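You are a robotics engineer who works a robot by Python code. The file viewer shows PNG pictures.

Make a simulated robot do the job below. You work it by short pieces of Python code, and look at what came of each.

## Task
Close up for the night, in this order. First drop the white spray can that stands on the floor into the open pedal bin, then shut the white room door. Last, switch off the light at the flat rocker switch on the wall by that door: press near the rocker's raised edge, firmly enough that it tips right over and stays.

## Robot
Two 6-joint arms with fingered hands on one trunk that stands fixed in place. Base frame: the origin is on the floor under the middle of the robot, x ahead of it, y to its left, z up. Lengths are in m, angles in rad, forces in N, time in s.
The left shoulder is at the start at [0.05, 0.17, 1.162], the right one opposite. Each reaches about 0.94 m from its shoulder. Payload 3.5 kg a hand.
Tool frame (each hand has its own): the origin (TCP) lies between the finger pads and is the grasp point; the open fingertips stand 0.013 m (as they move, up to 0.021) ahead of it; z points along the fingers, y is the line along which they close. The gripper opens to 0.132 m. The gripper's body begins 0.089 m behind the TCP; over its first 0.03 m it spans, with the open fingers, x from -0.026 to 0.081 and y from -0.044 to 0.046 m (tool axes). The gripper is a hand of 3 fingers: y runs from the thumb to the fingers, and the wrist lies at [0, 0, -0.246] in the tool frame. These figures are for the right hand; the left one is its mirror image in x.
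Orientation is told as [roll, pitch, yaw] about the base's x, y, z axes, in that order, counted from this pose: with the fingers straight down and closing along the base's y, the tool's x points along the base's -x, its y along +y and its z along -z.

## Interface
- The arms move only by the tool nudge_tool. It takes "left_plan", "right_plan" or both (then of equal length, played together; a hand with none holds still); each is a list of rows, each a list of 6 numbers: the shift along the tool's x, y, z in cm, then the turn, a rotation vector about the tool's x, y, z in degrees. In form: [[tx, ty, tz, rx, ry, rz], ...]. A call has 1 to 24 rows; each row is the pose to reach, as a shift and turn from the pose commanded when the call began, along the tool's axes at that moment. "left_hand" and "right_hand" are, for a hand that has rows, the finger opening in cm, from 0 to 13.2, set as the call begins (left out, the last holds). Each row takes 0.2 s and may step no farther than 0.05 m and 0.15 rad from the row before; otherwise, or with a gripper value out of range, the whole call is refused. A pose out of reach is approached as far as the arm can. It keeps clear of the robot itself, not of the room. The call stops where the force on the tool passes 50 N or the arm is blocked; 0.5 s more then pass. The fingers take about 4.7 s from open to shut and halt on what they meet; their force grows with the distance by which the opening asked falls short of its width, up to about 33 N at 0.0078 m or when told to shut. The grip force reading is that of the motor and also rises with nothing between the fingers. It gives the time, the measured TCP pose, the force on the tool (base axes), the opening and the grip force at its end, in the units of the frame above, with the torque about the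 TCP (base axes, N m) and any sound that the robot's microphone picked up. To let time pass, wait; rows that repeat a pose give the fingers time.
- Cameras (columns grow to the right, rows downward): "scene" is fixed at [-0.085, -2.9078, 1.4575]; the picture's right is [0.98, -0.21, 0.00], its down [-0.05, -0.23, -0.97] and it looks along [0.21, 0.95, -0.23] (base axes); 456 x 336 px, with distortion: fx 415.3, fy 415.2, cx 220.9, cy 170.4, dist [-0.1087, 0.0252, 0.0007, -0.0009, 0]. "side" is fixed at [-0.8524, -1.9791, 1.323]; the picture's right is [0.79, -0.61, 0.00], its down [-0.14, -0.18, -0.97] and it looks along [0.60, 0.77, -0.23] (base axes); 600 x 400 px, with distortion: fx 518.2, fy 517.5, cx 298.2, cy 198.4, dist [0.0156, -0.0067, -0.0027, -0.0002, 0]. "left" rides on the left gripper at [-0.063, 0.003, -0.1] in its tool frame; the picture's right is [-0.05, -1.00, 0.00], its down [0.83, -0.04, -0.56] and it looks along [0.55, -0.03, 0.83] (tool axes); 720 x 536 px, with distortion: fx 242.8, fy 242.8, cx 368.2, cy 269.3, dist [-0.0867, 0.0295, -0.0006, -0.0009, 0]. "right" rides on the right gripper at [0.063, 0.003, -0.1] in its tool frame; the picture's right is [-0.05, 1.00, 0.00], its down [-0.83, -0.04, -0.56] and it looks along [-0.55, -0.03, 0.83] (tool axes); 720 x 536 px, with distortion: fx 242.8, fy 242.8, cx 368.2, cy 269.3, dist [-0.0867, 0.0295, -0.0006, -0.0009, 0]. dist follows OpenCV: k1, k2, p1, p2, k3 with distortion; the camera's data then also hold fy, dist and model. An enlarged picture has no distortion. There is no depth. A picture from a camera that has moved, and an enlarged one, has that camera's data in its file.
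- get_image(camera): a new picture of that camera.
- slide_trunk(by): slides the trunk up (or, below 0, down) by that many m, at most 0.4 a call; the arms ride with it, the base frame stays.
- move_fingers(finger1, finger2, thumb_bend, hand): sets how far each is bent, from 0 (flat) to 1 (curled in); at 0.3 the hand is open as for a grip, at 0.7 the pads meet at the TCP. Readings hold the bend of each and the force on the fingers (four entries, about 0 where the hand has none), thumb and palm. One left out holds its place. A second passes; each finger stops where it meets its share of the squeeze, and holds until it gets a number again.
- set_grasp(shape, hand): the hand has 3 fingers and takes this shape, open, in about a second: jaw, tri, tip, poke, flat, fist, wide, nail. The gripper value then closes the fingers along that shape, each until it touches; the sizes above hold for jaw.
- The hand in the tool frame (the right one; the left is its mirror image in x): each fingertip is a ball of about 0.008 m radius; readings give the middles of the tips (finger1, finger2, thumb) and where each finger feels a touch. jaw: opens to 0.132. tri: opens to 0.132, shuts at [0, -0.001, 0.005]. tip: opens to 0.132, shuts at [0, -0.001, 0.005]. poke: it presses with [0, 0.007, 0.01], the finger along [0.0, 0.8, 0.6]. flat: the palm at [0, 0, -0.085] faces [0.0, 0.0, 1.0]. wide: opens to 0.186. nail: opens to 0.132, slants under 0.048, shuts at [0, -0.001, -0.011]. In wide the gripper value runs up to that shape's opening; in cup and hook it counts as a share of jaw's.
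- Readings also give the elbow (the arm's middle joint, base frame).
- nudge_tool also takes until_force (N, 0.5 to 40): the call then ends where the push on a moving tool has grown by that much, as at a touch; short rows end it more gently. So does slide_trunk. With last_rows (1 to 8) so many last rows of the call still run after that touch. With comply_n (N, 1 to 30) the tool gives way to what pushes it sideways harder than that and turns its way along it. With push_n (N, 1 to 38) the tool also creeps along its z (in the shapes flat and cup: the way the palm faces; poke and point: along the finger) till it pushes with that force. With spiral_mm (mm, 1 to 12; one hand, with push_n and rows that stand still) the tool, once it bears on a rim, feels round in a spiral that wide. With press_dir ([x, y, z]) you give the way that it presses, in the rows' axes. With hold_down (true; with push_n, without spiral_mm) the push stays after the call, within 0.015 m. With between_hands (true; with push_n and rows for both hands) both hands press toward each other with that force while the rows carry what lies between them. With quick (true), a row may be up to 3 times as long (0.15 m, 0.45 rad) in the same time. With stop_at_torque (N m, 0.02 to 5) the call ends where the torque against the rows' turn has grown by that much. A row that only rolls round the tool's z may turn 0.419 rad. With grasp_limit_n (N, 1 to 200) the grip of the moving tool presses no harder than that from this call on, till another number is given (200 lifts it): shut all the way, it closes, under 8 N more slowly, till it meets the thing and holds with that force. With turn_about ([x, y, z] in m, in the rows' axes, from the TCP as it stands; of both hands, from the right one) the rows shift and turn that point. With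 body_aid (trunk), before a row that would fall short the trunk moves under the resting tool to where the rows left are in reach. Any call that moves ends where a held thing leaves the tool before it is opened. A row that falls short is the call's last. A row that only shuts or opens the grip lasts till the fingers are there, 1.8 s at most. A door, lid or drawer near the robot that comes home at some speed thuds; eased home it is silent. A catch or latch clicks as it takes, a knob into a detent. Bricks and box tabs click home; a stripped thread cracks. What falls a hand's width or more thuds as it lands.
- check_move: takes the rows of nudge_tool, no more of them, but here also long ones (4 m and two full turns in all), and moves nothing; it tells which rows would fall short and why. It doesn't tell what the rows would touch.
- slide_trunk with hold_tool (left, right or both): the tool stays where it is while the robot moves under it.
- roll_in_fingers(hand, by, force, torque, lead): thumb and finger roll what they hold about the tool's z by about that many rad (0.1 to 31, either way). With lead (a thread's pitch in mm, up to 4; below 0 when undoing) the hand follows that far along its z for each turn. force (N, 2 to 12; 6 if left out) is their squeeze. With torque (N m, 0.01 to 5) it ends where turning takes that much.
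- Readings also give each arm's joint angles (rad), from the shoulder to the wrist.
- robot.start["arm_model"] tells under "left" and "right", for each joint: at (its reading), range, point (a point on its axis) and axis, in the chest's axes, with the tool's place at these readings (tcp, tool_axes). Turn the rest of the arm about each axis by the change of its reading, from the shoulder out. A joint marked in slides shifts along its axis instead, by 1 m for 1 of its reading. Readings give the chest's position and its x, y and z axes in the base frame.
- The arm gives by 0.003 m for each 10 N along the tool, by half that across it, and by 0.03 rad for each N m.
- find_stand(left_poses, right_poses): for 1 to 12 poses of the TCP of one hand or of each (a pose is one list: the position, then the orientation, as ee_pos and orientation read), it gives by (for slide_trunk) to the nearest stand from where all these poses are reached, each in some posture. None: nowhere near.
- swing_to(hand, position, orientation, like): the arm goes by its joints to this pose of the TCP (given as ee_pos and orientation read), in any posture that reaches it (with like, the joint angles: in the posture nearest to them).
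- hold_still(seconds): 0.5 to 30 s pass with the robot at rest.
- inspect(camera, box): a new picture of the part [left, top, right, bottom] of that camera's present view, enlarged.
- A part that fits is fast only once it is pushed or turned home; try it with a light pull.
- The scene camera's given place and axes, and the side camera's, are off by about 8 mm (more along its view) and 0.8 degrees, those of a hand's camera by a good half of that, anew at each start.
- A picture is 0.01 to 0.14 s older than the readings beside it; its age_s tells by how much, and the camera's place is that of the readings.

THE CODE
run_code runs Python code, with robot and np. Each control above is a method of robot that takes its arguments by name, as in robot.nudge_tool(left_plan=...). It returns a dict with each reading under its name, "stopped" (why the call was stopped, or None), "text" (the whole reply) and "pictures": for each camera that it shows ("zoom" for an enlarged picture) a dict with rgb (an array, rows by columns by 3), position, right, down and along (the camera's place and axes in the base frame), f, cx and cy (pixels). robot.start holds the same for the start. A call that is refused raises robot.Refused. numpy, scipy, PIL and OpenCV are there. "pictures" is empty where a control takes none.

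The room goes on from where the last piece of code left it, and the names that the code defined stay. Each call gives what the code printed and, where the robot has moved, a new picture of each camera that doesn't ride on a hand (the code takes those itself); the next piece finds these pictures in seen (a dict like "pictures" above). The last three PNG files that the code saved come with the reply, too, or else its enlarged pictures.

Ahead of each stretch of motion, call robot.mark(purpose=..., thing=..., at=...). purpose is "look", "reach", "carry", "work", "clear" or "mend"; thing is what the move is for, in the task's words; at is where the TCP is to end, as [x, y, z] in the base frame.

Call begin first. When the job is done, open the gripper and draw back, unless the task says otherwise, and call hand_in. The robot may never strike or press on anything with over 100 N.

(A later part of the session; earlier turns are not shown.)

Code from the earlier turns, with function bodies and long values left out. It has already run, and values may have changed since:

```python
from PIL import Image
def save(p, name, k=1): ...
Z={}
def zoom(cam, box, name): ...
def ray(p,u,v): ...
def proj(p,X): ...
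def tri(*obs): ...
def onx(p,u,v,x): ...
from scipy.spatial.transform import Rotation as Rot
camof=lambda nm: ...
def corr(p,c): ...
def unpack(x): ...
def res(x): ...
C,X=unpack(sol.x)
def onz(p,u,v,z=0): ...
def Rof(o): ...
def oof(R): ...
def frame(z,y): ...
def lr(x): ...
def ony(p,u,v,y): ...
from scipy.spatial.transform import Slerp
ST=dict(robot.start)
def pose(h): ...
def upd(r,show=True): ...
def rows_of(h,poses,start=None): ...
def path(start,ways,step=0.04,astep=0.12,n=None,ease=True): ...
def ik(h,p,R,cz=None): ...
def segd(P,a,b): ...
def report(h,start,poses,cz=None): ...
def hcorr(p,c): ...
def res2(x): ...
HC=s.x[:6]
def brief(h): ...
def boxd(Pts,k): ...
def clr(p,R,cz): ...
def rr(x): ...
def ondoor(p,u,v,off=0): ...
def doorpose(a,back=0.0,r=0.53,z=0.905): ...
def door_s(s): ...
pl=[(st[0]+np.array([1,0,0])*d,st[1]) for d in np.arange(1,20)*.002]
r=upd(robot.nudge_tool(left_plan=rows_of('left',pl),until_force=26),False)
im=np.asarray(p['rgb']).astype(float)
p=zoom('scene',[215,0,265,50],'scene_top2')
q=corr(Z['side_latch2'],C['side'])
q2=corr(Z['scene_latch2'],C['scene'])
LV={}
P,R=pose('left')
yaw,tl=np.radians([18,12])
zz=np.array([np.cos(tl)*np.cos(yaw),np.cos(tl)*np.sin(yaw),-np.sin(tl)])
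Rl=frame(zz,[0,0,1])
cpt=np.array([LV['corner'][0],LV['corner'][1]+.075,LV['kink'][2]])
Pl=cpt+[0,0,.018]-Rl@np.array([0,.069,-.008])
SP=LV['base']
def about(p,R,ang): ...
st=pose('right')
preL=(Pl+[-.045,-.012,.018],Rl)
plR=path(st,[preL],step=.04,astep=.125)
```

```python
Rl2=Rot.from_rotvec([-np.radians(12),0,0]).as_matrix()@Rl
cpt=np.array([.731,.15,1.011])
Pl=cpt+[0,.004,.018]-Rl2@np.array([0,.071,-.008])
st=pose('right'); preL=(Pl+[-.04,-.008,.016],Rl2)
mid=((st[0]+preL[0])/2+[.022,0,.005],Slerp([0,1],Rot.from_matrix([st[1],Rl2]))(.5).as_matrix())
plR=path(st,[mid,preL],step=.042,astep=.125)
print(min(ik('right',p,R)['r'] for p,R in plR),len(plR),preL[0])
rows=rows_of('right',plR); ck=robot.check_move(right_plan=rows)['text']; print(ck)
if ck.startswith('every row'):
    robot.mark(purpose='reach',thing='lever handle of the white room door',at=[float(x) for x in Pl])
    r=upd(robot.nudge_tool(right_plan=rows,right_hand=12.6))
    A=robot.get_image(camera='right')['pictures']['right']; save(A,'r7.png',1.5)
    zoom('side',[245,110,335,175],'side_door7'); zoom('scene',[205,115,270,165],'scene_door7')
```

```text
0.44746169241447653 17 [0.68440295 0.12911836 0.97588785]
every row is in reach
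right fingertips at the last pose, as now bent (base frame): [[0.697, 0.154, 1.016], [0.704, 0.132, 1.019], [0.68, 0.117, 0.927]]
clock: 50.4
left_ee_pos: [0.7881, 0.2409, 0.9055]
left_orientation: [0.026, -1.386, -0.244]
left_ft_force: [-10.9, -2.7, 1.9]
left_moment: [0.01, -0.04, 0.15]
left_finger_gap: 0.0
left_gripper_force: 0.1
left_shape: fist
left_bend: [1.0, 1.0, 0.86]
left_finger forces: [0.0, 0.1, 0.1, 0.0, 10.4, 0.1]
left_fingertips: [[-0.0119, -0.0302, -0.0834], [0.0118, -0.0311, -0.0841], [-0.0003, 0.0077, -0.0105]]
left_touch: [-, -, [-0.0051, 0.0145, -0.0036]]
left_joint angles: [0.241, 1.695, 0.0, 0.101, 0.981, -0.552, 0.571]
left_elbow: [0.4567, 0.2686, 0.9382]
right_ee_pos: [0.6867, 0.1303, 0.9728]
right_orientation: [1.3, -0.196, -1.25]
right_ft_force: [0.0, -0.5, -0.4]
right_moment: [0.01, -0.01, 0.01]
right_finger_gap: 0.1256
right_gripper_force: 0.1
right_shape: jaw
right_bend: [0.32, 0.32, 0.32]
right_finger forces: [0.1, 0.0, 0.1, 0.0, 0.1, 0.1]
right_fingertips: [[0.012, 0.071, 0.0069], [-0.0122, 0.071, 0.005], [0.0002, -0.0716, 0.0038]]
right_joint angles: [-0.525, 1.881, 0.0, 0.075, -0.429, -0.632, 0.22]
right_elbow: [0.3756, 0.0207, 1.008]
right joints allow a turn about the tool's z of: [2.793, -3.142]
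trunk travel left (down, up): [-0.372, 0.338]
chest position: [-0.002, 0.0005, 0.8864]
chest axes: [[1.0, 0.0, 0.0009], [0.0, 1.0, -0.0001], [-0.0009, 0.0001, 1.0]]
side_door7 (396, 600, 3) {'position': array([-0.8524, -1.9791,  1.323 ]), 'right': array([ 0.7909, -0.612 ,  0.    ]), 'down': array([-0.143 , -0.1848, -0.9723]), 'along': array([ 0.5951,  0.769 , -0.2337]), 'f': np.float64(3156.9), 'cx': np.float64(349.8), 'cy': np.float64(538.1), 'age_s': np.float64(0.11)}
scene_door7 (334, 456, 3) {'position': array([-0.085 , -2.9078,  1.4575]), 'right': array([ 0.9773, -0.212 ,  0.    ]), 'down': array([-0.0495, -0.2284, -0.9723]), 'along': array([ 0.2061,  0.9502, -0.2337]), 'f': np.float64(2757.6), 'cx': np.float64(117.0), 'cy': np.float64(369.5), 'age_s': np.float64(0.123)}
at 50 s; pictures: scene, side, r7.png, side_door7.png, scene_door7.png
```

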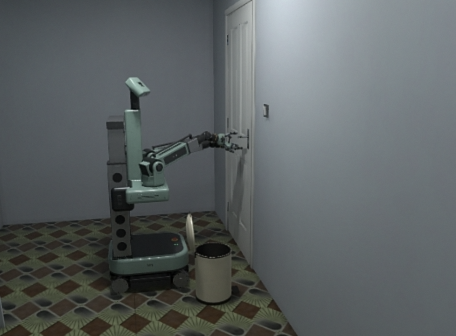

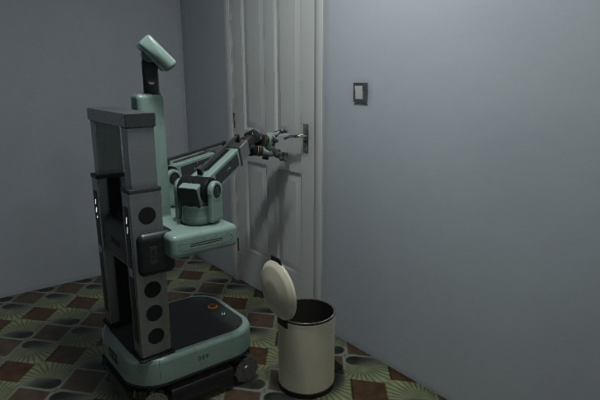

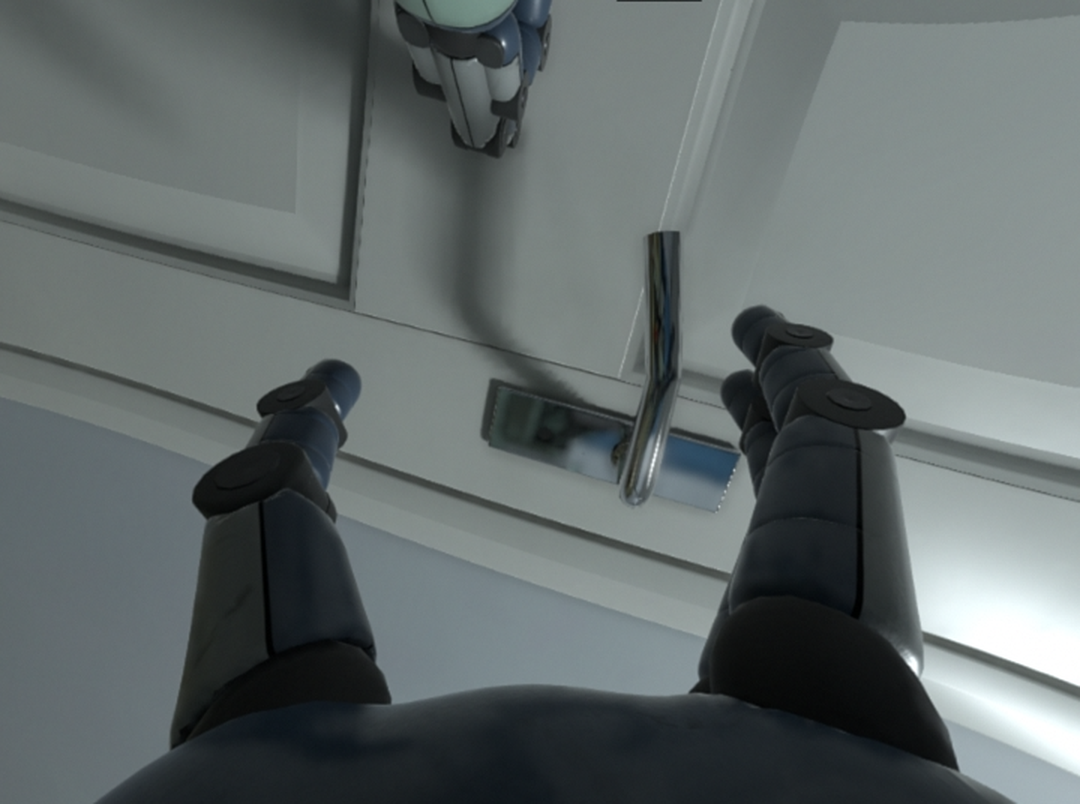

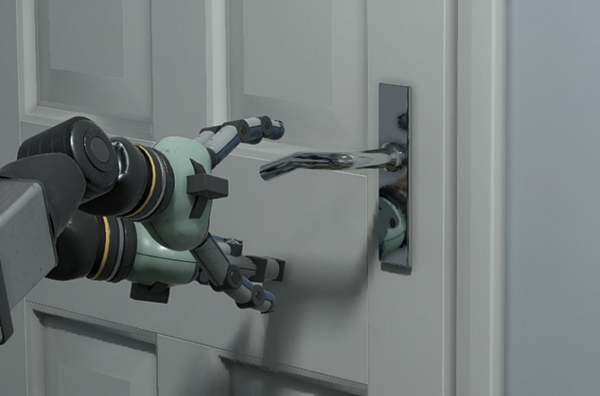

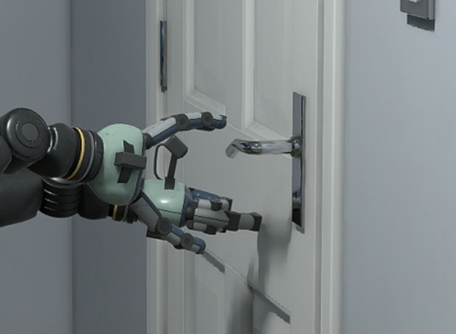

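```python
Ac=hcorr(A,HC)
for nm,a,b,c in [('corner',(285,288),(352,382),(636,490)),('kink',(148,287),(288,368),(663,378)),('tip',(58,325),(265,400),(664,235)),
                 ('plate_bl',(391,577),(500,662),(499,384)),('plate_br',(472,592),(536,682),(489,446)),('plate_tr',(472,73),(540,185),(717,512))]:
    X,e=tri((q,a[0]/2,a[1]/2),(q2,b[0]/2.5,b[1]/2.5),(Ac,c[0]/1.5,c[1]/1.5)); LV[nm]=X; print(nm,X,e)
P,R=pose('right')
for t in ST['right_fingertips']:
    X=P+R@np.array(t); print(np.round(X,4),proj(corr(Z['side_door7'],C['side']),X),proj(corr(Z['scene_door7'],C['scene']),X),proj(Ac,X)*1.5)
print('planned tips',[np.round(Pl+Rl2@np.array(t),4) for t in ST['right_fingertips']])
```

```text
corner [0.7309 0.0755 1.0213] [0.0005, 0.0008, 0.0012]
kink [0.7257 0.1323 1.0167] [0.0007, 0.0005, 0.0004]
tip [0.7334 0.1874 0.9999] [0.0007, 0.0007, 0.0014]
plate_bl [0.7828 0.092  0.9311] [0.0007, 0.0005, 0.001]
plate_br [0.7807 0.0498 0.9323] [0.0007, 0.0009, 0.0007]
plate_tr [0.7802 0.0516 1.0812] [0.0005, 0.0007, 0.0008]
[0.7032 0.1619 1.0358] [253.63807297 135.17327839] [210.89339795 125.17000294] [749.43980702 322.82735632]
[0.7089 0.1388 1.041 ] [275.45535008 130.89903844] [220.73887972 123.13460404] [735.68884349 387.35024696]
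[0.6762 0.1127 0.9041] [262.73933357 301.63627493] [197.67472964 245.77718399] [339.26135663 375.04932389]
planned tips [array([0.7412, 0.1689, 1.0227]), array([0.7469, 0.1459, 1.028 ]), array([0.7137, 0.1192, 0.8913])]
at 50 s; pictures: none, as the robot has not moved
```

```python
SP=np.array([.78,.071,1.0215])
Pl2=Pl+[.004,0,.003]
st=pose('right')
pl=path(st,[(Pl2+[-.008,-.001,.009],Rl2),(Pl2,Rl2)],step=.014)
robot.mark(purpose='reach',thing='lever handle of the white room door',at=[float(x) for x in Pl2])
r=upd(robot.nudge_tool(right_plan=rows_of('right',pl)),False); brief('right')
if not r['stopped']:
    pl=[about(Pl2,Rl2,a) for a in np.arange(1,10)*3.0]
    robot.mark(purpose='work',thing='lever handle of the white room door',at=[float(x) for x in pl[-1][0]])
    r=upd(robot.nudge_tool(right_plan=rows_of('right',pl),until_force=28))
A=robot.get_image(camera='right')['pictures']['right']; save(A,'r8.png',1.5)
zoom('side',[245,110,335,175],'side_door8'); zoom('scene',[205,115,270,165],'scene_door8')
```

```text
52.0 stopped: None {'ee_pos': [0.7282, 0.1359, 0.9635], 'orientation': [1.292, -0.201, -1.249], 'ft_force': [0.8, 0.4, 0.4], 'moment': [-0.03, 0.02, -0.03], 'finger_gap': 0.1256, 'gripper_force': 0.0, 'shape': 'jaw', 'bend': [0.32, 0.32, 0.32], 'finger forces': [0.0, 0.0, 0.0, 0.1, 0.0, 0.0], 'fingertips': [[0.012, 0.071, 0.0069], [-0.0122, 0.071, 0.005], [0.0002, -0.0716, 0.0038]], 'joint angles': [-0.496, 1.845, 0.0, 0.112, -0.403, -0.593, 0.195], 'elbow': [0.4172, 0.0242, 1.0039], 'mean force': [0.21, -0.09, -0.36], 'touch': [[0.0106, 0.0258, 0.0043], [-0.0098, 0.0213, 0.004], [0.0005, -0.0253, 0.0033]]}
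clock: 54.5
left_ee_pos: [0.7923, 0.2435, 0.9032]
left_orientation: [0.014, -1.386, -0.235]
left_ft_force: [-2.5, 1.0, 1.1]
left_moment: [-0.02, -0.01, 0.05]
left_finger_gap: 0.0
left_gripper_force: 0.2
left_shape: fist
left_bend: [1.0, 1.0, 0.88]
left_finger forces: [0.1, 0.0, 0.1, 0.0, 2.5, 0.1]
left_fingertips: [[-0.012, -0.0305, -0.0839], [0.0118, -0.0311, -0.0841], [0.0005, 0.0055, -0.0059]]
left_touch: [-, -, [-0.0059, 0.0131, 0.003]]
left_joint angles: [0.243, 1.693, 0.0, 0.105, 0.984, -0.553, 0.567]
left_elbow: [0.4612, 0.2723, 0.9387]
right_ee_pos: [0.7293, 0.1042, 0.9396]
right_orientation: [1.114, -0.641, -1.175]
right_ft_force: [1.7, 1.7, 3.3]
right_moment: [0.08, 0.07, -0.12]
right_finger_gap: 0.1256
right_gripper_force: 0.0
right_shape: jaw
right_bend: [0.31, 0.32, 0.32]
right_finger forces: [2.8, 1.1, 0.1, 0.0, 0.0, 0.0]
right_fingertips: [[0.0124, 0.0725, 0.0049], [-0.0122, 0.071, 0.005], [0.0002, -0.0716, 0.0038]]
right_touch: [[0.0126, 0.0661, 0.005], [-0.0109, 0.0649, -0.0052], -]
right_joint angles: [-0.503, 1.838, 0.0, 0.113, -0.56, -0.738, -0.112]
right_elbow: [0.4164, 0.0291, 0.9992]
right joints allow a turn about the tool's z of: [3.142, -2.793]
trunk travel left (down, up): [-0.372, 0.338]
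chest position: [-0.0007, 0.0002, 0.8871]
chest axes: [[1.0, 0.0, 0.0001], [0.0, 1.0, -0.0006], [-0.0001, 0.0006, 1.0]]
heard: click
side_door8 (396, 600, 3) {'position': array([-0.8524, -1.9791,  1.323 ]), 'right': array([ 0.7909, -0.612 ,  0.    ]), 'down': array([-0.143 , -0.1848, -0.9723]), 'along': array([ 0.5951,  0.769 , -0.2337]), 'f': np.float64(3156.9), 'cx': np.float64(349.8), 'cy': np.float64(538.1), 'age_s': np.float64(0.131)}
scene_door8 (334, 456, 3) {'position': array([-0.085 , -2.9078,  1.4575]), 'right': array([ 0.9773, -0.212 ,  0.    ]), 'down': array([-0.0495, -0.2284, -0.9723]), 'along': array([ 0.2061,  0.9502, -0.2337]), 'f': np.float64(2757.6), 'cx': np.float64(117.0), 'cy': np.float64(369.5), 'age_s': np.float64(0.111)}
at 55 s; pictures: scene, side, r8.png, side_door8.png, scene_door8.png
```

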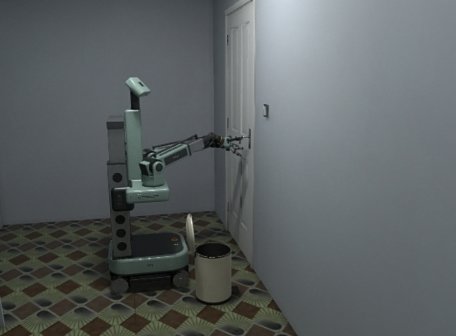

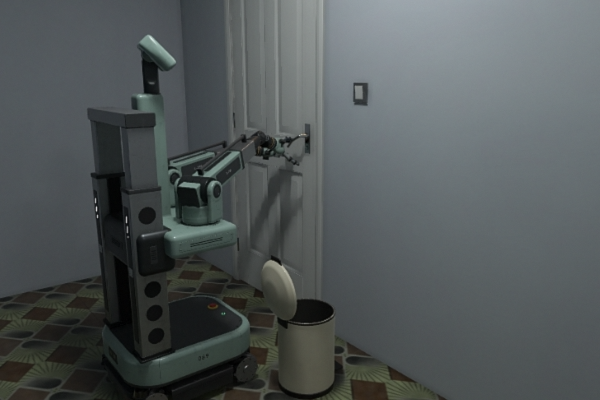

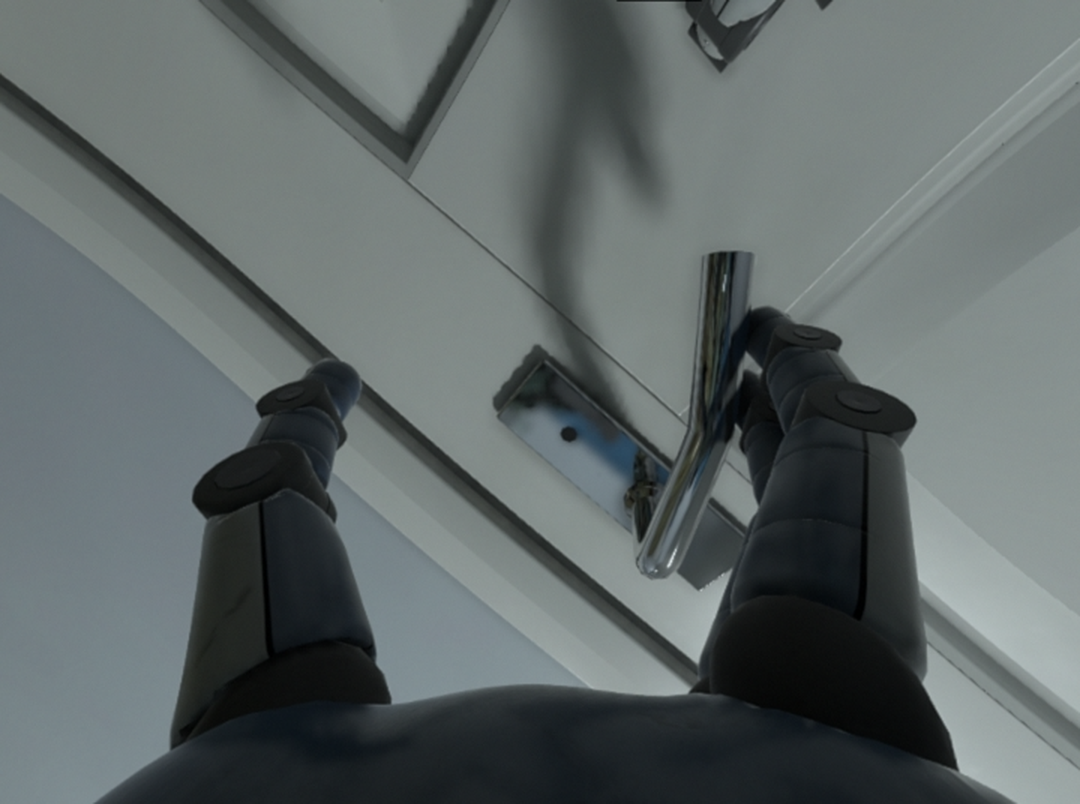

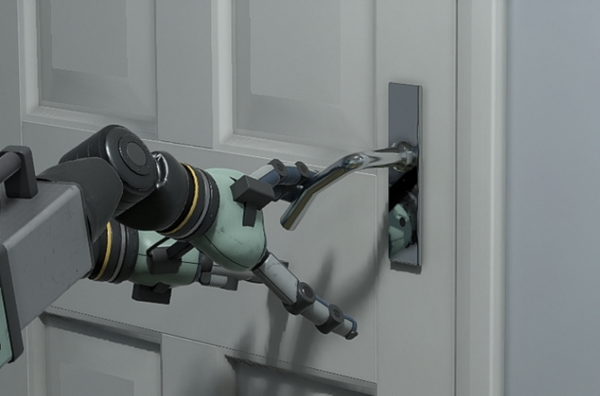

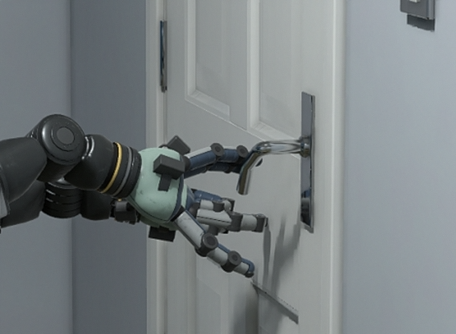

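```python
sl=pose('left'); sr=pose('right'); ds=np.arange(1,9)*.002
robot.mark(purpose='work',thing='white room door',at=[0.798,0.243,0.903])
r=upd(robot.nudge_tool(left_plan=rows_of('left',[(sl[0]+[d,0,0],sl[1]) for d in ds]),right_plan=rows_of('right',[(sr[0]+[d*.8,0,0],sr[1]) for d in ds]),until_force=12))
zoom('side',[245,110,335,175],'side_door9'); zoom('scene',[205,115,270,165],'scene_door9'); p=zoom('scene',[215,0,265,50],'scene_top3')
```

```text
clock: 56.5
left_ee_pos: [0.7982, 0.2423, 0.905]
left_orientation: [0.014, -1.386, -0.234]
left_ft_force: [-5.7, 0.6, 1.1]
left_moment: [0.04, -0.05, 0.08]
left_finger_gap: 0.0
left_gripper_force: 0.0
left_shape: fist
left_bend: [1.0, 1.0, 0.87]
left_finger forces: [0.1, 0.1, 0.1, 0.0, 5.2, 0.0]
left_fingertips: [[-0.012, -0.0305, -0.0839], [0.0118, -0.0311, -0.0841], [-0.0002, 0.007, -0.0068]]
left_touch: [-, -, [-0.006, 0.0127, 0.0028]]
left_joint angles: [0.239, 1.689, 0.0, 0.11, 0.984, -0.548, 0.567]
left_elbow: [0.4616, 0.2711, 0.9369]
right_ee_pos: [0.7359, 0.1024, 0.9396]
right_orientation: [1.115, -0.639, -1.175]
right_ft_force: [0.9, 1.5, 2.2]
right_moment: [0.04, -0.01, -0.03]
right_finger_gap: 0.1249
right_gripper_force: 0.1
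right_shape: jaw
right_bend: [0.32, 0.32, 0.32]
right_finger forces: [2.6, 0.1, 0.0, 0.0, 0.0, 0.0]
right_fingertips: [[0.0124, 0.0711, 0.0048], [-0.0122, 0.071, 0.005], [0.0002, -0.0716, 0.0038]]
right_touch: [[0.0121, 0.0641, 0.004], -, -]
right_joint angles: [-0.496, 1.834, 0.0, 0.119, -0.553, -0.728, -0.119]
right_elbow: [0.4242, 0.0302, 1.0002]
left joints allow a turn about the tool's z of: [3.491, -2.443]
right joints allow a turn about the tool's z of: [3.142, -2.793]
trunk travel left (down, up): [-0.372, 0.338]
chest position: [-0.001, 0.0001, 0.8872]
chest axes: [[1.0, 0.0, 0.0005], [0.0, 1.0, -0.0005], [-0.0005, 0.0005, 1.0]]
stopped in row 7 (left hand): the force on the tool changed by as much as was asked; the commanded pose now lies on the row's line, as far along as the tool got
side_door9 (396, 600, 3) {'position': array([-0.8524, -1.9791,  1.323 ]), 'right': array([ 0.7909, -0.612 ,  0.    ]), 'down': array([-0.143 , -0.1848, -0.9723]), 'along': array([ 0.5951,  0.769 , -0.2337]), 'f': np.float64(3156.9), 'cx': np.float64(349.8), 'cy': np.float64(538.1), 'age_s': np.float64(0.104)}
scene_door9 (334, 456, 3) {'position': array([-0.085 , -2.9078,  1.4575]), 'right': array([ 0.9773, -0.212 ,  0.    ]), 'down': array([-0.0495, -0.2284, -0.9723]), 'along': array([ 0.2061,  0.9502, -0.2337]), 'f': np.float64(2757.6), 'cx': np.float64(117.0), 'cy': np.float64(369.5), 'age_s': np.float64(0.117)}
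scene_top3 (334, 456, 3) {'position': array([-0.085 , -2.9078,  1.4575]), 'right': array([ 0.9773, -0.212 ,  0.    ]), 'down': array([-0.0495, -0.2284, -0.9723]), 'along': array([ 0.2061,  0.9502, -0.2337]), 'f': np.float64(2646.5), 'cx': np.float64(103.2), 'cy': np.float64(1108.8), 'age_s': np.float64(0.117)}
at 56 s; pictures: scene, side, side_door9.png, scene_door9.png, scene_top3.png
```

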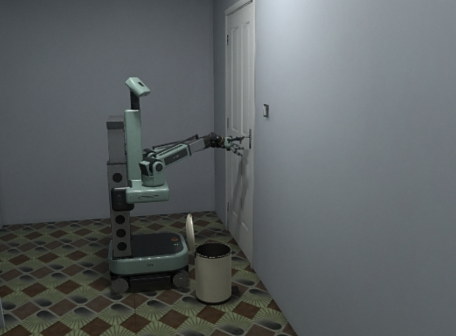

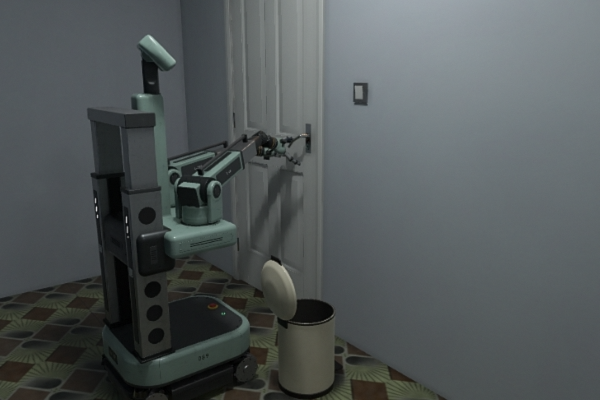

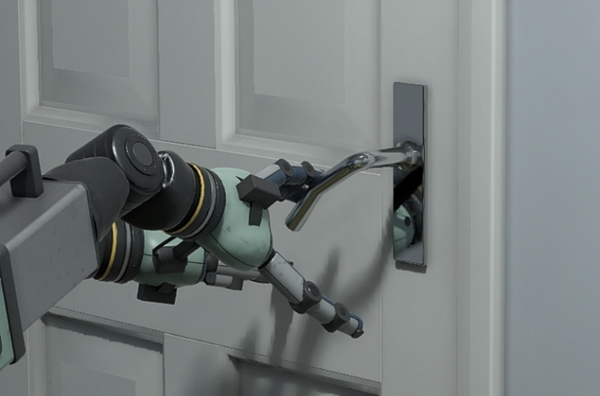

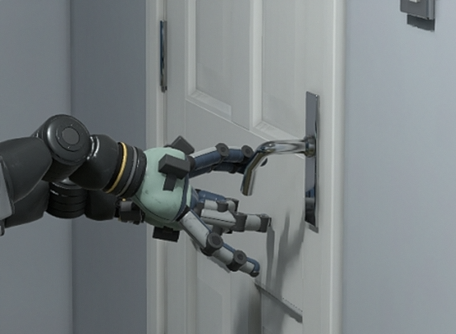

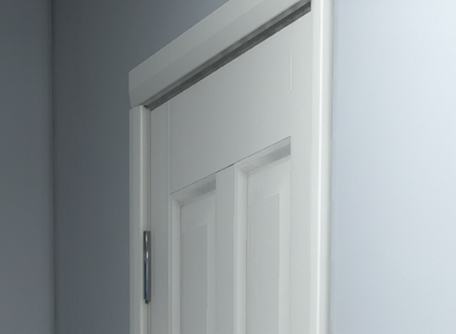

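```python
sr=pose('right')
pl=[about(sr[0],sr[1],-a) for a in (3,9,15,21,27)]
p_,R_=pl[-1]
pl+=[(p_+np.array(d),R_) for d in ([0,.002,.010],[-.003,.002,.020],[-.015,0,.028],[-.038,-.008,.034],[-.060,-.022,.041],[-.070,-.032,.046])]
robot.mark(purpose='clear',thing='lever handle of the white room door',at=[float(x) for x in pl[-1][0]])
r=upd(robot.nudge_tool(right_plan=rows_of('right',pl)))
A=robot.get_image(camera='right')['pictures']['right']; save(A,'r9.png',1.5)
zoom('side',[245,110,335,175],'side_door10'); p=zoom('scene',[205,115,270,165],'scene_door10')
```

```text
clock: 60.3
left_ee_pos: [0.798, 0.2425, 0.9052]
left_orientation: [0.013, -1.382, -0.229]
left_ft_force: [-5.9, -0.1, -0.4]
left_moment: [-0.03, -0.03, 0.11]
left_finger_gap: 0.0
left_gripper_force: 0.0
left_shape: fist
left_bend: [1.0, 1.0, 0.87]
left_finger forces: [0.1, 0.0, 0.0, 0.0, 5.9, 0.0]
left_fingertips: [[-0.012, -0.0305, -0.0839], [0.0118, -0.0311, -0.0841], [-0.0008, 0.0058, -0.0062]]
left_touch: [-, -, [-0.0053, 0.0136, 0.0013]]
left_joint angles: [0.241, 1.691, 0.0, 0.11, 0.983, -0.55, 0.569]
left_elbow: [0.4616, 0.2711, 0.9369]
right_ee_pos: [0.6652, 0.1048, 1.008]
right_orientation: [1.296, -0.204, -1.254]
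right_ft_force: [0.5, 0.1, -0.2]
right_moment: [0.0, 0.0, -0.01]
right_finger_gap: 0.1254
right_gripper_force: 0.1
right_shape: jaw
right_bend: [0.32, 0.32, 0.32]
right_finger forces: [0.0, 0.0, 0.1, 0.0, 0.1, 0.0]
right_fingertips: [[0.0124, 0.0711, 0.0048], [-0.0122, 0.071, 0.005], [0.0002, -0.0716, 0.0038]]
right_joint angles: [-0.504, 1.974, 0.0, 0.061, -0.361, -0.714, 0.134]
right_elbow: [0.3537, -0.0011, 1.0376]
right joints allow a turn about the tool's z of: [2.793, -3.142]
trunk travel left (down, up): [-0.372, 0.338]
chest position: [-0.001, -0.0, 0.8871]
chest axes: [[1.0, 0.0, 0.0004], [0.0, 1.0, -0.0004], [-0.0004, 0.0004, 1.0]]
heard: thud
side_door10 (396, 600, 3) {'position': array([-0.8524, -1.9791,  1.323 ]), 'right': array([ 0.7909, -0.612 ,  0.    ]), 'down': array([-0.143 , -0.1848, -0.9723]), 'along': array([ 0.5951,  0.769 , -0.2337]), 'f': np.float64(3156.9), 'cx': np.float64(349.8), 'cy': np.float64(538.1), 'age_s': np.float64(0.106)}
scene_door10 (334, 456, 3) {'position': array([-0.085 , -2.9078,  1.4575]), 'right': array([ 0.9773, -0.212 ,  0.    ]), 'down': array([-0.0495, -0.2284, -0.9723]), 'along': array([ 0.2061,  0.9502, -0.2337]), 'f': np.float64(2757.6), 'cx': np.float64(117.0), 'cy': np.float64(369.5), 'age_s': np.float64(0.12)}
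at 60 s; pictures: scene, side, r9.png, side_door10.png, scene_door10.png
```

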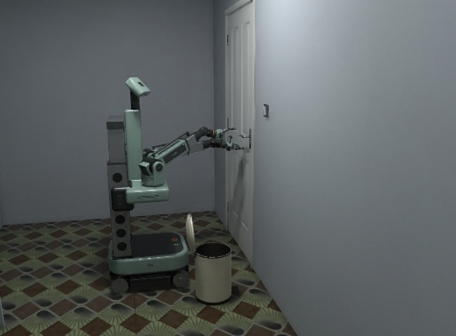

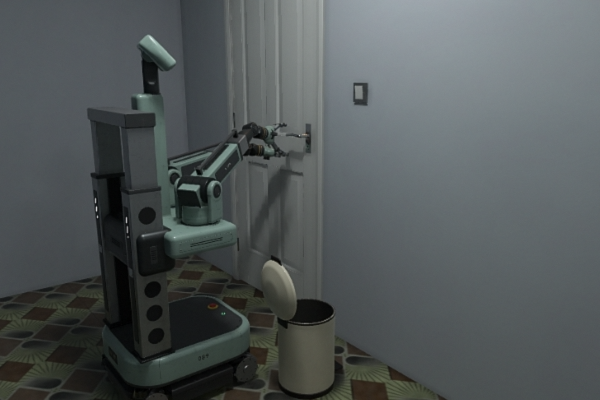

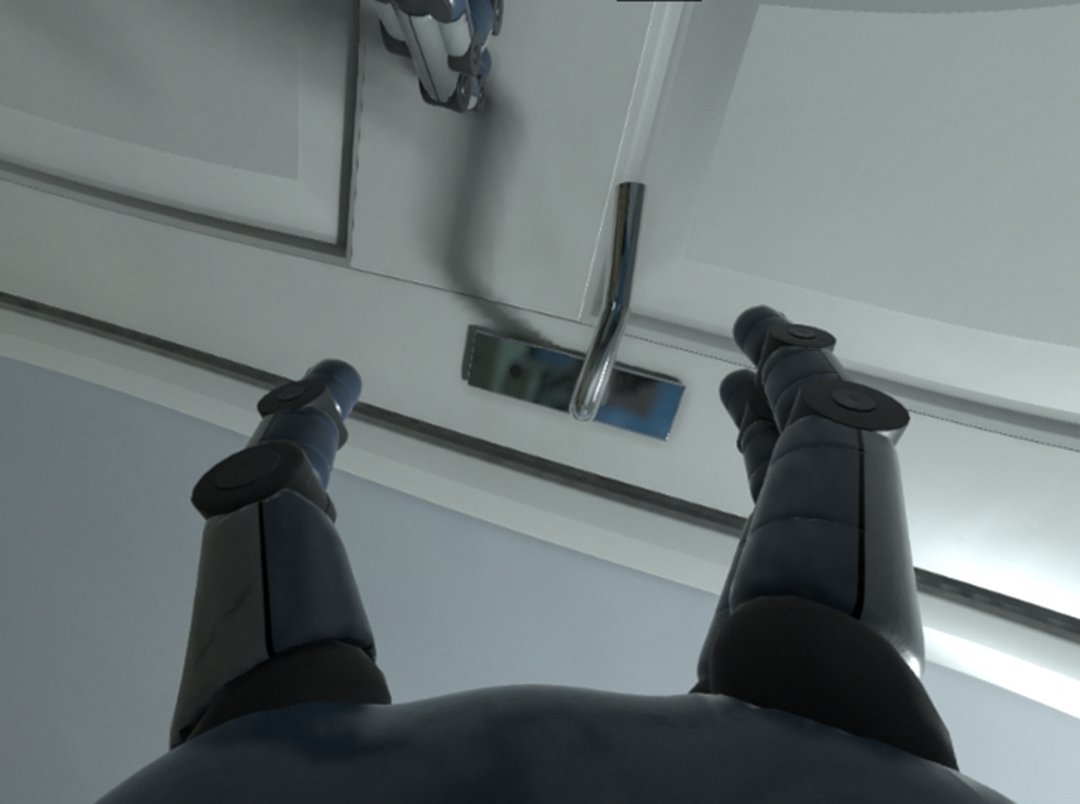

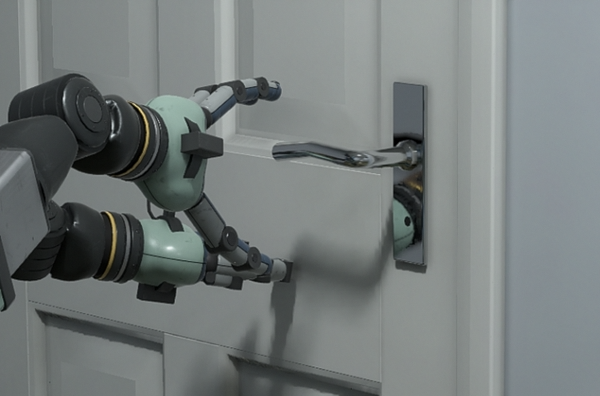

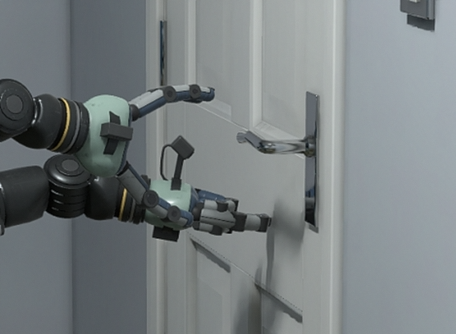

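```python
sl=pose('left'); Pb=sl[0]+[-.13,.08,0]
pl=path(sl,[(sl[0]+[-.04,.008,0],sl[1]),(Pb,sl[1])],step=.03)
rows=rows_of('left',pl); ck=robot.check_move(left_plan=rows)['text']; print(ck)
if ck.startswith('every row'):
    robot.mark(purpose='clear',thing='white room door',at=[float(x) for x in Pb])
    r=upd(robot.nudge_tool(left_plan=rows),False); print(r.get('heard'))
    r=upd(robot.set_grasp(shape='jaw',hand='left'),False); brief('left')
    robot.mark(purpose='reach',thing='flat rocker switch',at=[0.77,-0.299,1.264])
    r=upd(robot.set_grasp(shape='poke',hand='right'))
A=robot.get_image(camera='right')['pictures']['right']; save(A,'r10.png',1.5)
zoom('side',[245,110,335,175],'side_door11'); p=zoom('scene',[205,115,270,165],'scene_door11')
```

```text
every row is in reach
left fingertips at the last pose, as now bent (base frame): [[0.583, 0.311, 0.931], [0.579, 0.311, 0.907], [0.664, 0.33, 0.904]]
None
63.3 stopped: None {'ee_pos': [0.6685, 0.3243, 0.9018], 'orientation': [0.013, -1.384, -0.235], 'ft_force': [0.9, -0.2, -0.2], 'moment': [-0.03, -0.01, 0.03], 'finger_gap': 0.0601, 'gripper_force': 0.1, 'shape': 'jaw', 'bend': [1.0, 1.0, 0.26], 'finger forces': [0.0, 0.0, 0.1, 0.1, 0.0, 0.1], 'fingertips': [[-0.012, -0.0428, -0.0736], [0.0118, -0.0445, -0.0725], [-0.0003, -0.0581, 0.0094]], 'joint angles': [0.496, 1.714, 0.0, 0.019, 1.15, -0.787, 0.401], 'elbow': [0.3436, 0.3301, 0.9348], 'mean force': [0.05, -0.08, 0.21], 'touch': [None, None, [-0.0053, 0.0136, 0.0013]]}
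clock: 64.9
left_ee_pos: [0.6685, 0.3243, 0.9018]
left_orientation: [0.013, -1.384, -0.235]
left_ft_force: [0.4, 0.6, -0.4]
left_moment: [0.02, -0.02, -0.03]
left_finger_gap: 0.0576
left_gripper_force: 0.0
left_shape: jaw
left_bend: [1.0, 1.0, 0.3]
left_finger forces: [0.1, 0.0, 0.0, 0.0, 0.0, 0.1]
left_fingertips: [[-0.0121, -0.0453, -0.0743], [0.0119, -0.0453, -0.0731], [0.0002, -0.0583, 0.0064]]
left_joint angles: [0.496, 1.714, 0.0, 0.019, 1.15, -0.787, 0.401]
left_elbow: [0.3436, 0.3301, 0.9348]
right_ee_pos: [0.6655, 0.1047, 1.0078]
right_orientation: [1.295, -0.205, -1.253]
right_ft_force: [-0.8, -0.4, -0.2]
right_moment: [0.0, 0.01, 0.03]
right_finger_gap: 0.0002
right_gripper_force: 0.0
right_shape: poke
right_bend: [0.73, 0.74, 1.0]
right_finger forces: [0.0, 0.0, 0.1, 0.1, 0.0, 0.0]
right_fingertips: [[0.0123, 0.015, -0.0178], [-0.012, 0.0143, -0.0195], [0.0005, 0.025, -0.0147]]
right_joint angles: [-0.504, 1.974, 0.0, 0.061, -0.361, -0.714, 0.133]
right_elbow: [0.3537, -0.0011, 1.0376]
trunk travel left (down, up): [-0.372, 0.338]
chest position: [-0.0007, -0.0, 0.8871]
chest axes: [[1.0, 0.0, 0.0], [0.0, 1.0, -0.0005], [0.0, 0.0005, 1.0]]
side_door11 (396, 600, 3) {'position': array([-0.8524, -1.9791,  1.323 ]), 'right': array([ 0.7909, -0.612 ,  0.    ]), 'down': array([-0.143 , -0.1848, -0.9723]), 'along': array([ 0.5951,  0.769 , -0.2337]), 'f': np.float64(3156.9), 'cx': np.float64(349.8), 'cy': np.float64(538.1), 'age_s': np.float64(0.104)}
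scene_door11 (334, 456, 3) {'position': array([-0.085 , -2.9078,  1.4575]), 'right': array([ 0.9773, -0.212 ,  0.    ]), 'down': array([-0.0495, -0.2284, -0.9723]), 'along': array([ 0.2061,  0.9502, -0.2337]), 'f': np.float64(2757.6), 'cx': np.float64(117.0), 'cy': np.float64(369.5), 'age_s': np.float64(0.115)}
at 66 s; pictures: scene, side, r10.png, side_door11.png, scene_door11.png
```

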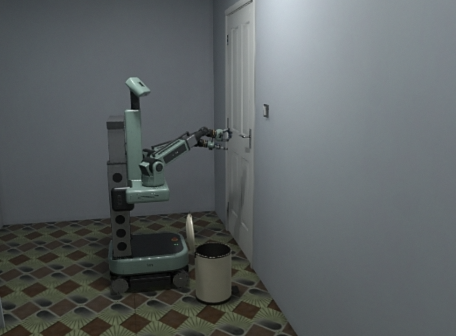

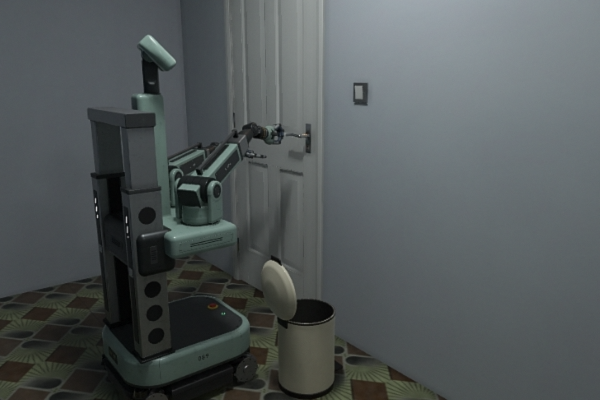

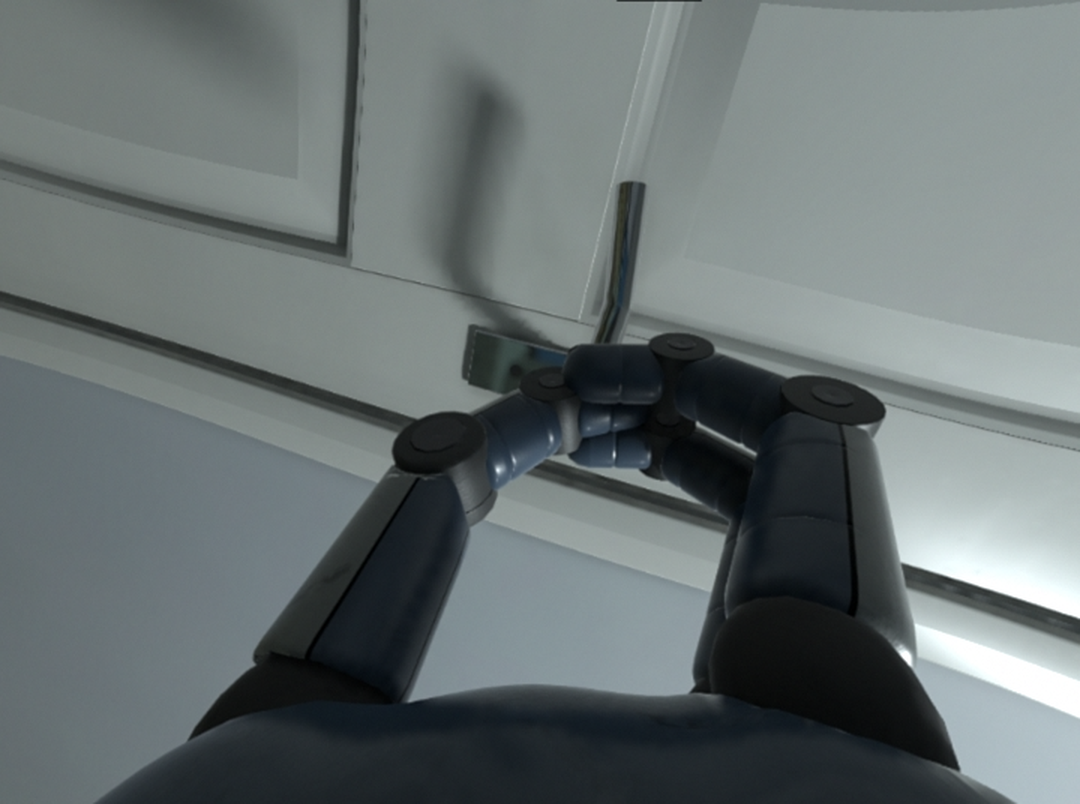

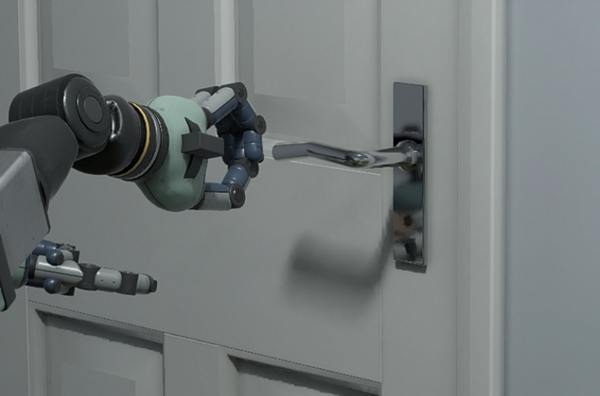

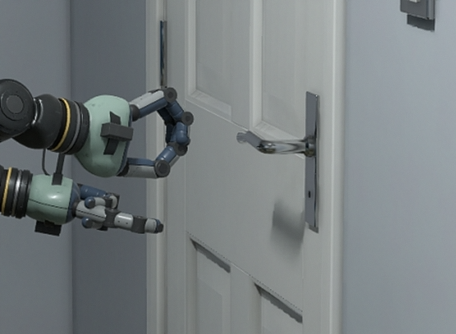

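```python
r=robot.get_image(camera='left'); print(r['text']); B=r['pictures']['left']; save(B,'l6.png',1.2)
A=robot.get_image(camera='right')['pictures']['right']; save(A,'r11.png',1.2)
```

```text
taken
at 68 s; pictures: l6.png, r11.png
```

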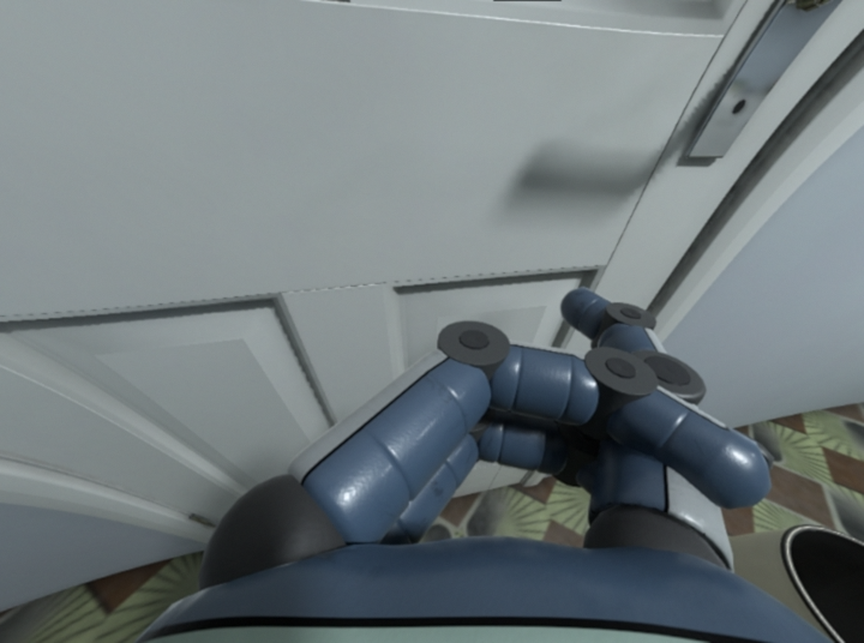

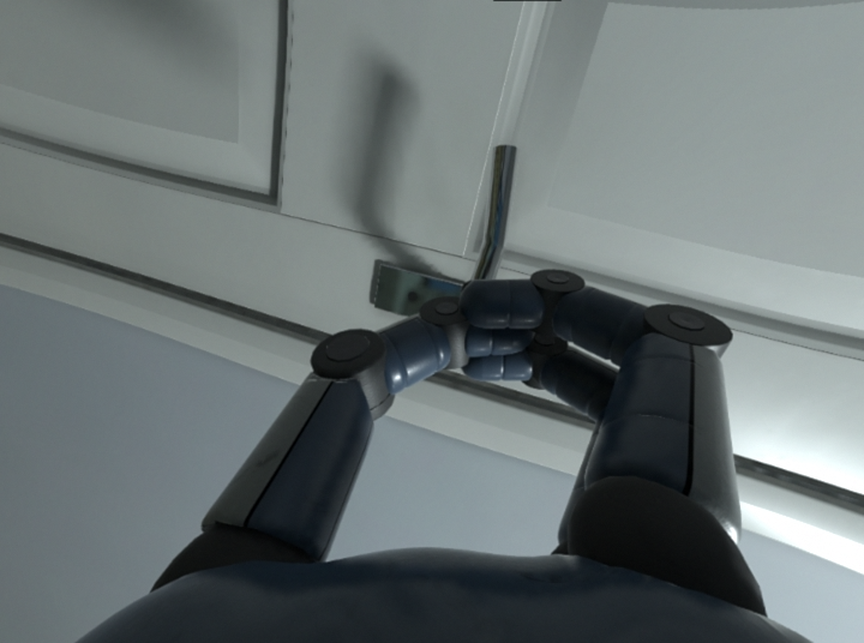

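```python
robot.mark(purpose='mend',thing='right fingers, for the rocker switch',at=[float(x) for x in pose('right')[0]])
r=upd(robot.set_grasp(shape='jaw',hand='right'),False); brief('right'); brief('left')
A=robot.get_image(camera='right')['pictures']['right']; save(A,'r12.png',1.2)
p=zoom('side',[340,75,380,112],'side_sw2'); p=zoom('scene',[254,99,278,123],'scene_sw2')
```

```text
68.7 stopped: None {'ee_pos': [0.6655, 0.1048, 1.0078], 'orientation': [1.295, -0.205, -1.253], 'ft_force': [0.3, -0.3, 0.0], 'moment': [-0.02, -0.01, 0.02], 'finger_gap': 0.1319, 'gripper_force': 0.1, 'shape': 'jaw', 'bend': [0.28, 0.29, 0.24], 'finger forces': [0.1, 0.0, 0.1, 0.0, 0.0, 0.0], 'fingertips': [[0.0116, 0.0765, 0.0056], [-0.0117, 0.0754, 0.0051], [-0.0001, -0.0737, 0.0055]], 'joint angles': [-0.504, 1.974, 0.0, 0.061, -0.361, -0.714, 0.133], 'elbow': [0.3537, -0.0011, 1.0376], 'mean force': [0.21, -0.09, -0.36], 'touch': [[0.0121, 0.0641, 0.004], None, None]}
68.7 stopped: None {'ee_pos': [0.6685, 0.3243, 0.9018], 'orientation': [0.013, -1.384, -0.235], 'ft_force': [0.3, 0.3, -0.5], 'moment': [0.0, 0.03, 0.01], 'finger_gap': 0.0538, 'gripper_force': 0.1, 'shape': 'jaw', 'bend': [1.0, 1.0, 0.33], 'finger forces': [0.0, 0.0, 0.1, 0.0, 0.1, 0.0], 'fingertips': [[-0.0126, -0.0458, -0.0749], [0.0114, -0.0475, -0.0738], [-0.0003, -0.0545, 0.0051]], 'joint angles': [0.496, 1.714, 0.0, 0.019, 1.15, -0.787, 0.401], 'elbow': [0.3436, 0.3301, 0.9348], 'mean force': [0.05, -0.08, 0.21], 'touch': [None, None, [-0.0053, 0.0136, 0.0013]]}
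side_sw2 (396, 600, 3) {'position': array([-0.8524, -1.9791,  1.323 ]), 'right': array([ 0.7909, -0.612 ,  0.    ]), 'down': array([-0.143 , -0.1848, -0.9723]), 'along': array([ 0.5951,  0.769 , -0.2337]), 'f': np.float64(5559.9), 'cx': np.float64(-362.2), 'cy': np.float64(1321.4), 'age_s': np.float64(0.133)}
scene_sw2 (334, 456, 3) {'position': array([-0.085 , -2.9078,  1.4575]), 'right': array([ 0.9773, -0.212 ,  0.    ]), 'down': array([-0.0495, -0.2284, -0.9723]), 'along': array([ 0.2061,  0.9502, -0.2337]), 'f': np.float64(5714.9), 'cx': np.float64(-395.2), 'cy': np.float64(988.5), 'age_s': np.float64(0.121)}
at 69 s; pictures: scene, side, r12.png, side_sw2.png, scene_sw2.png
```

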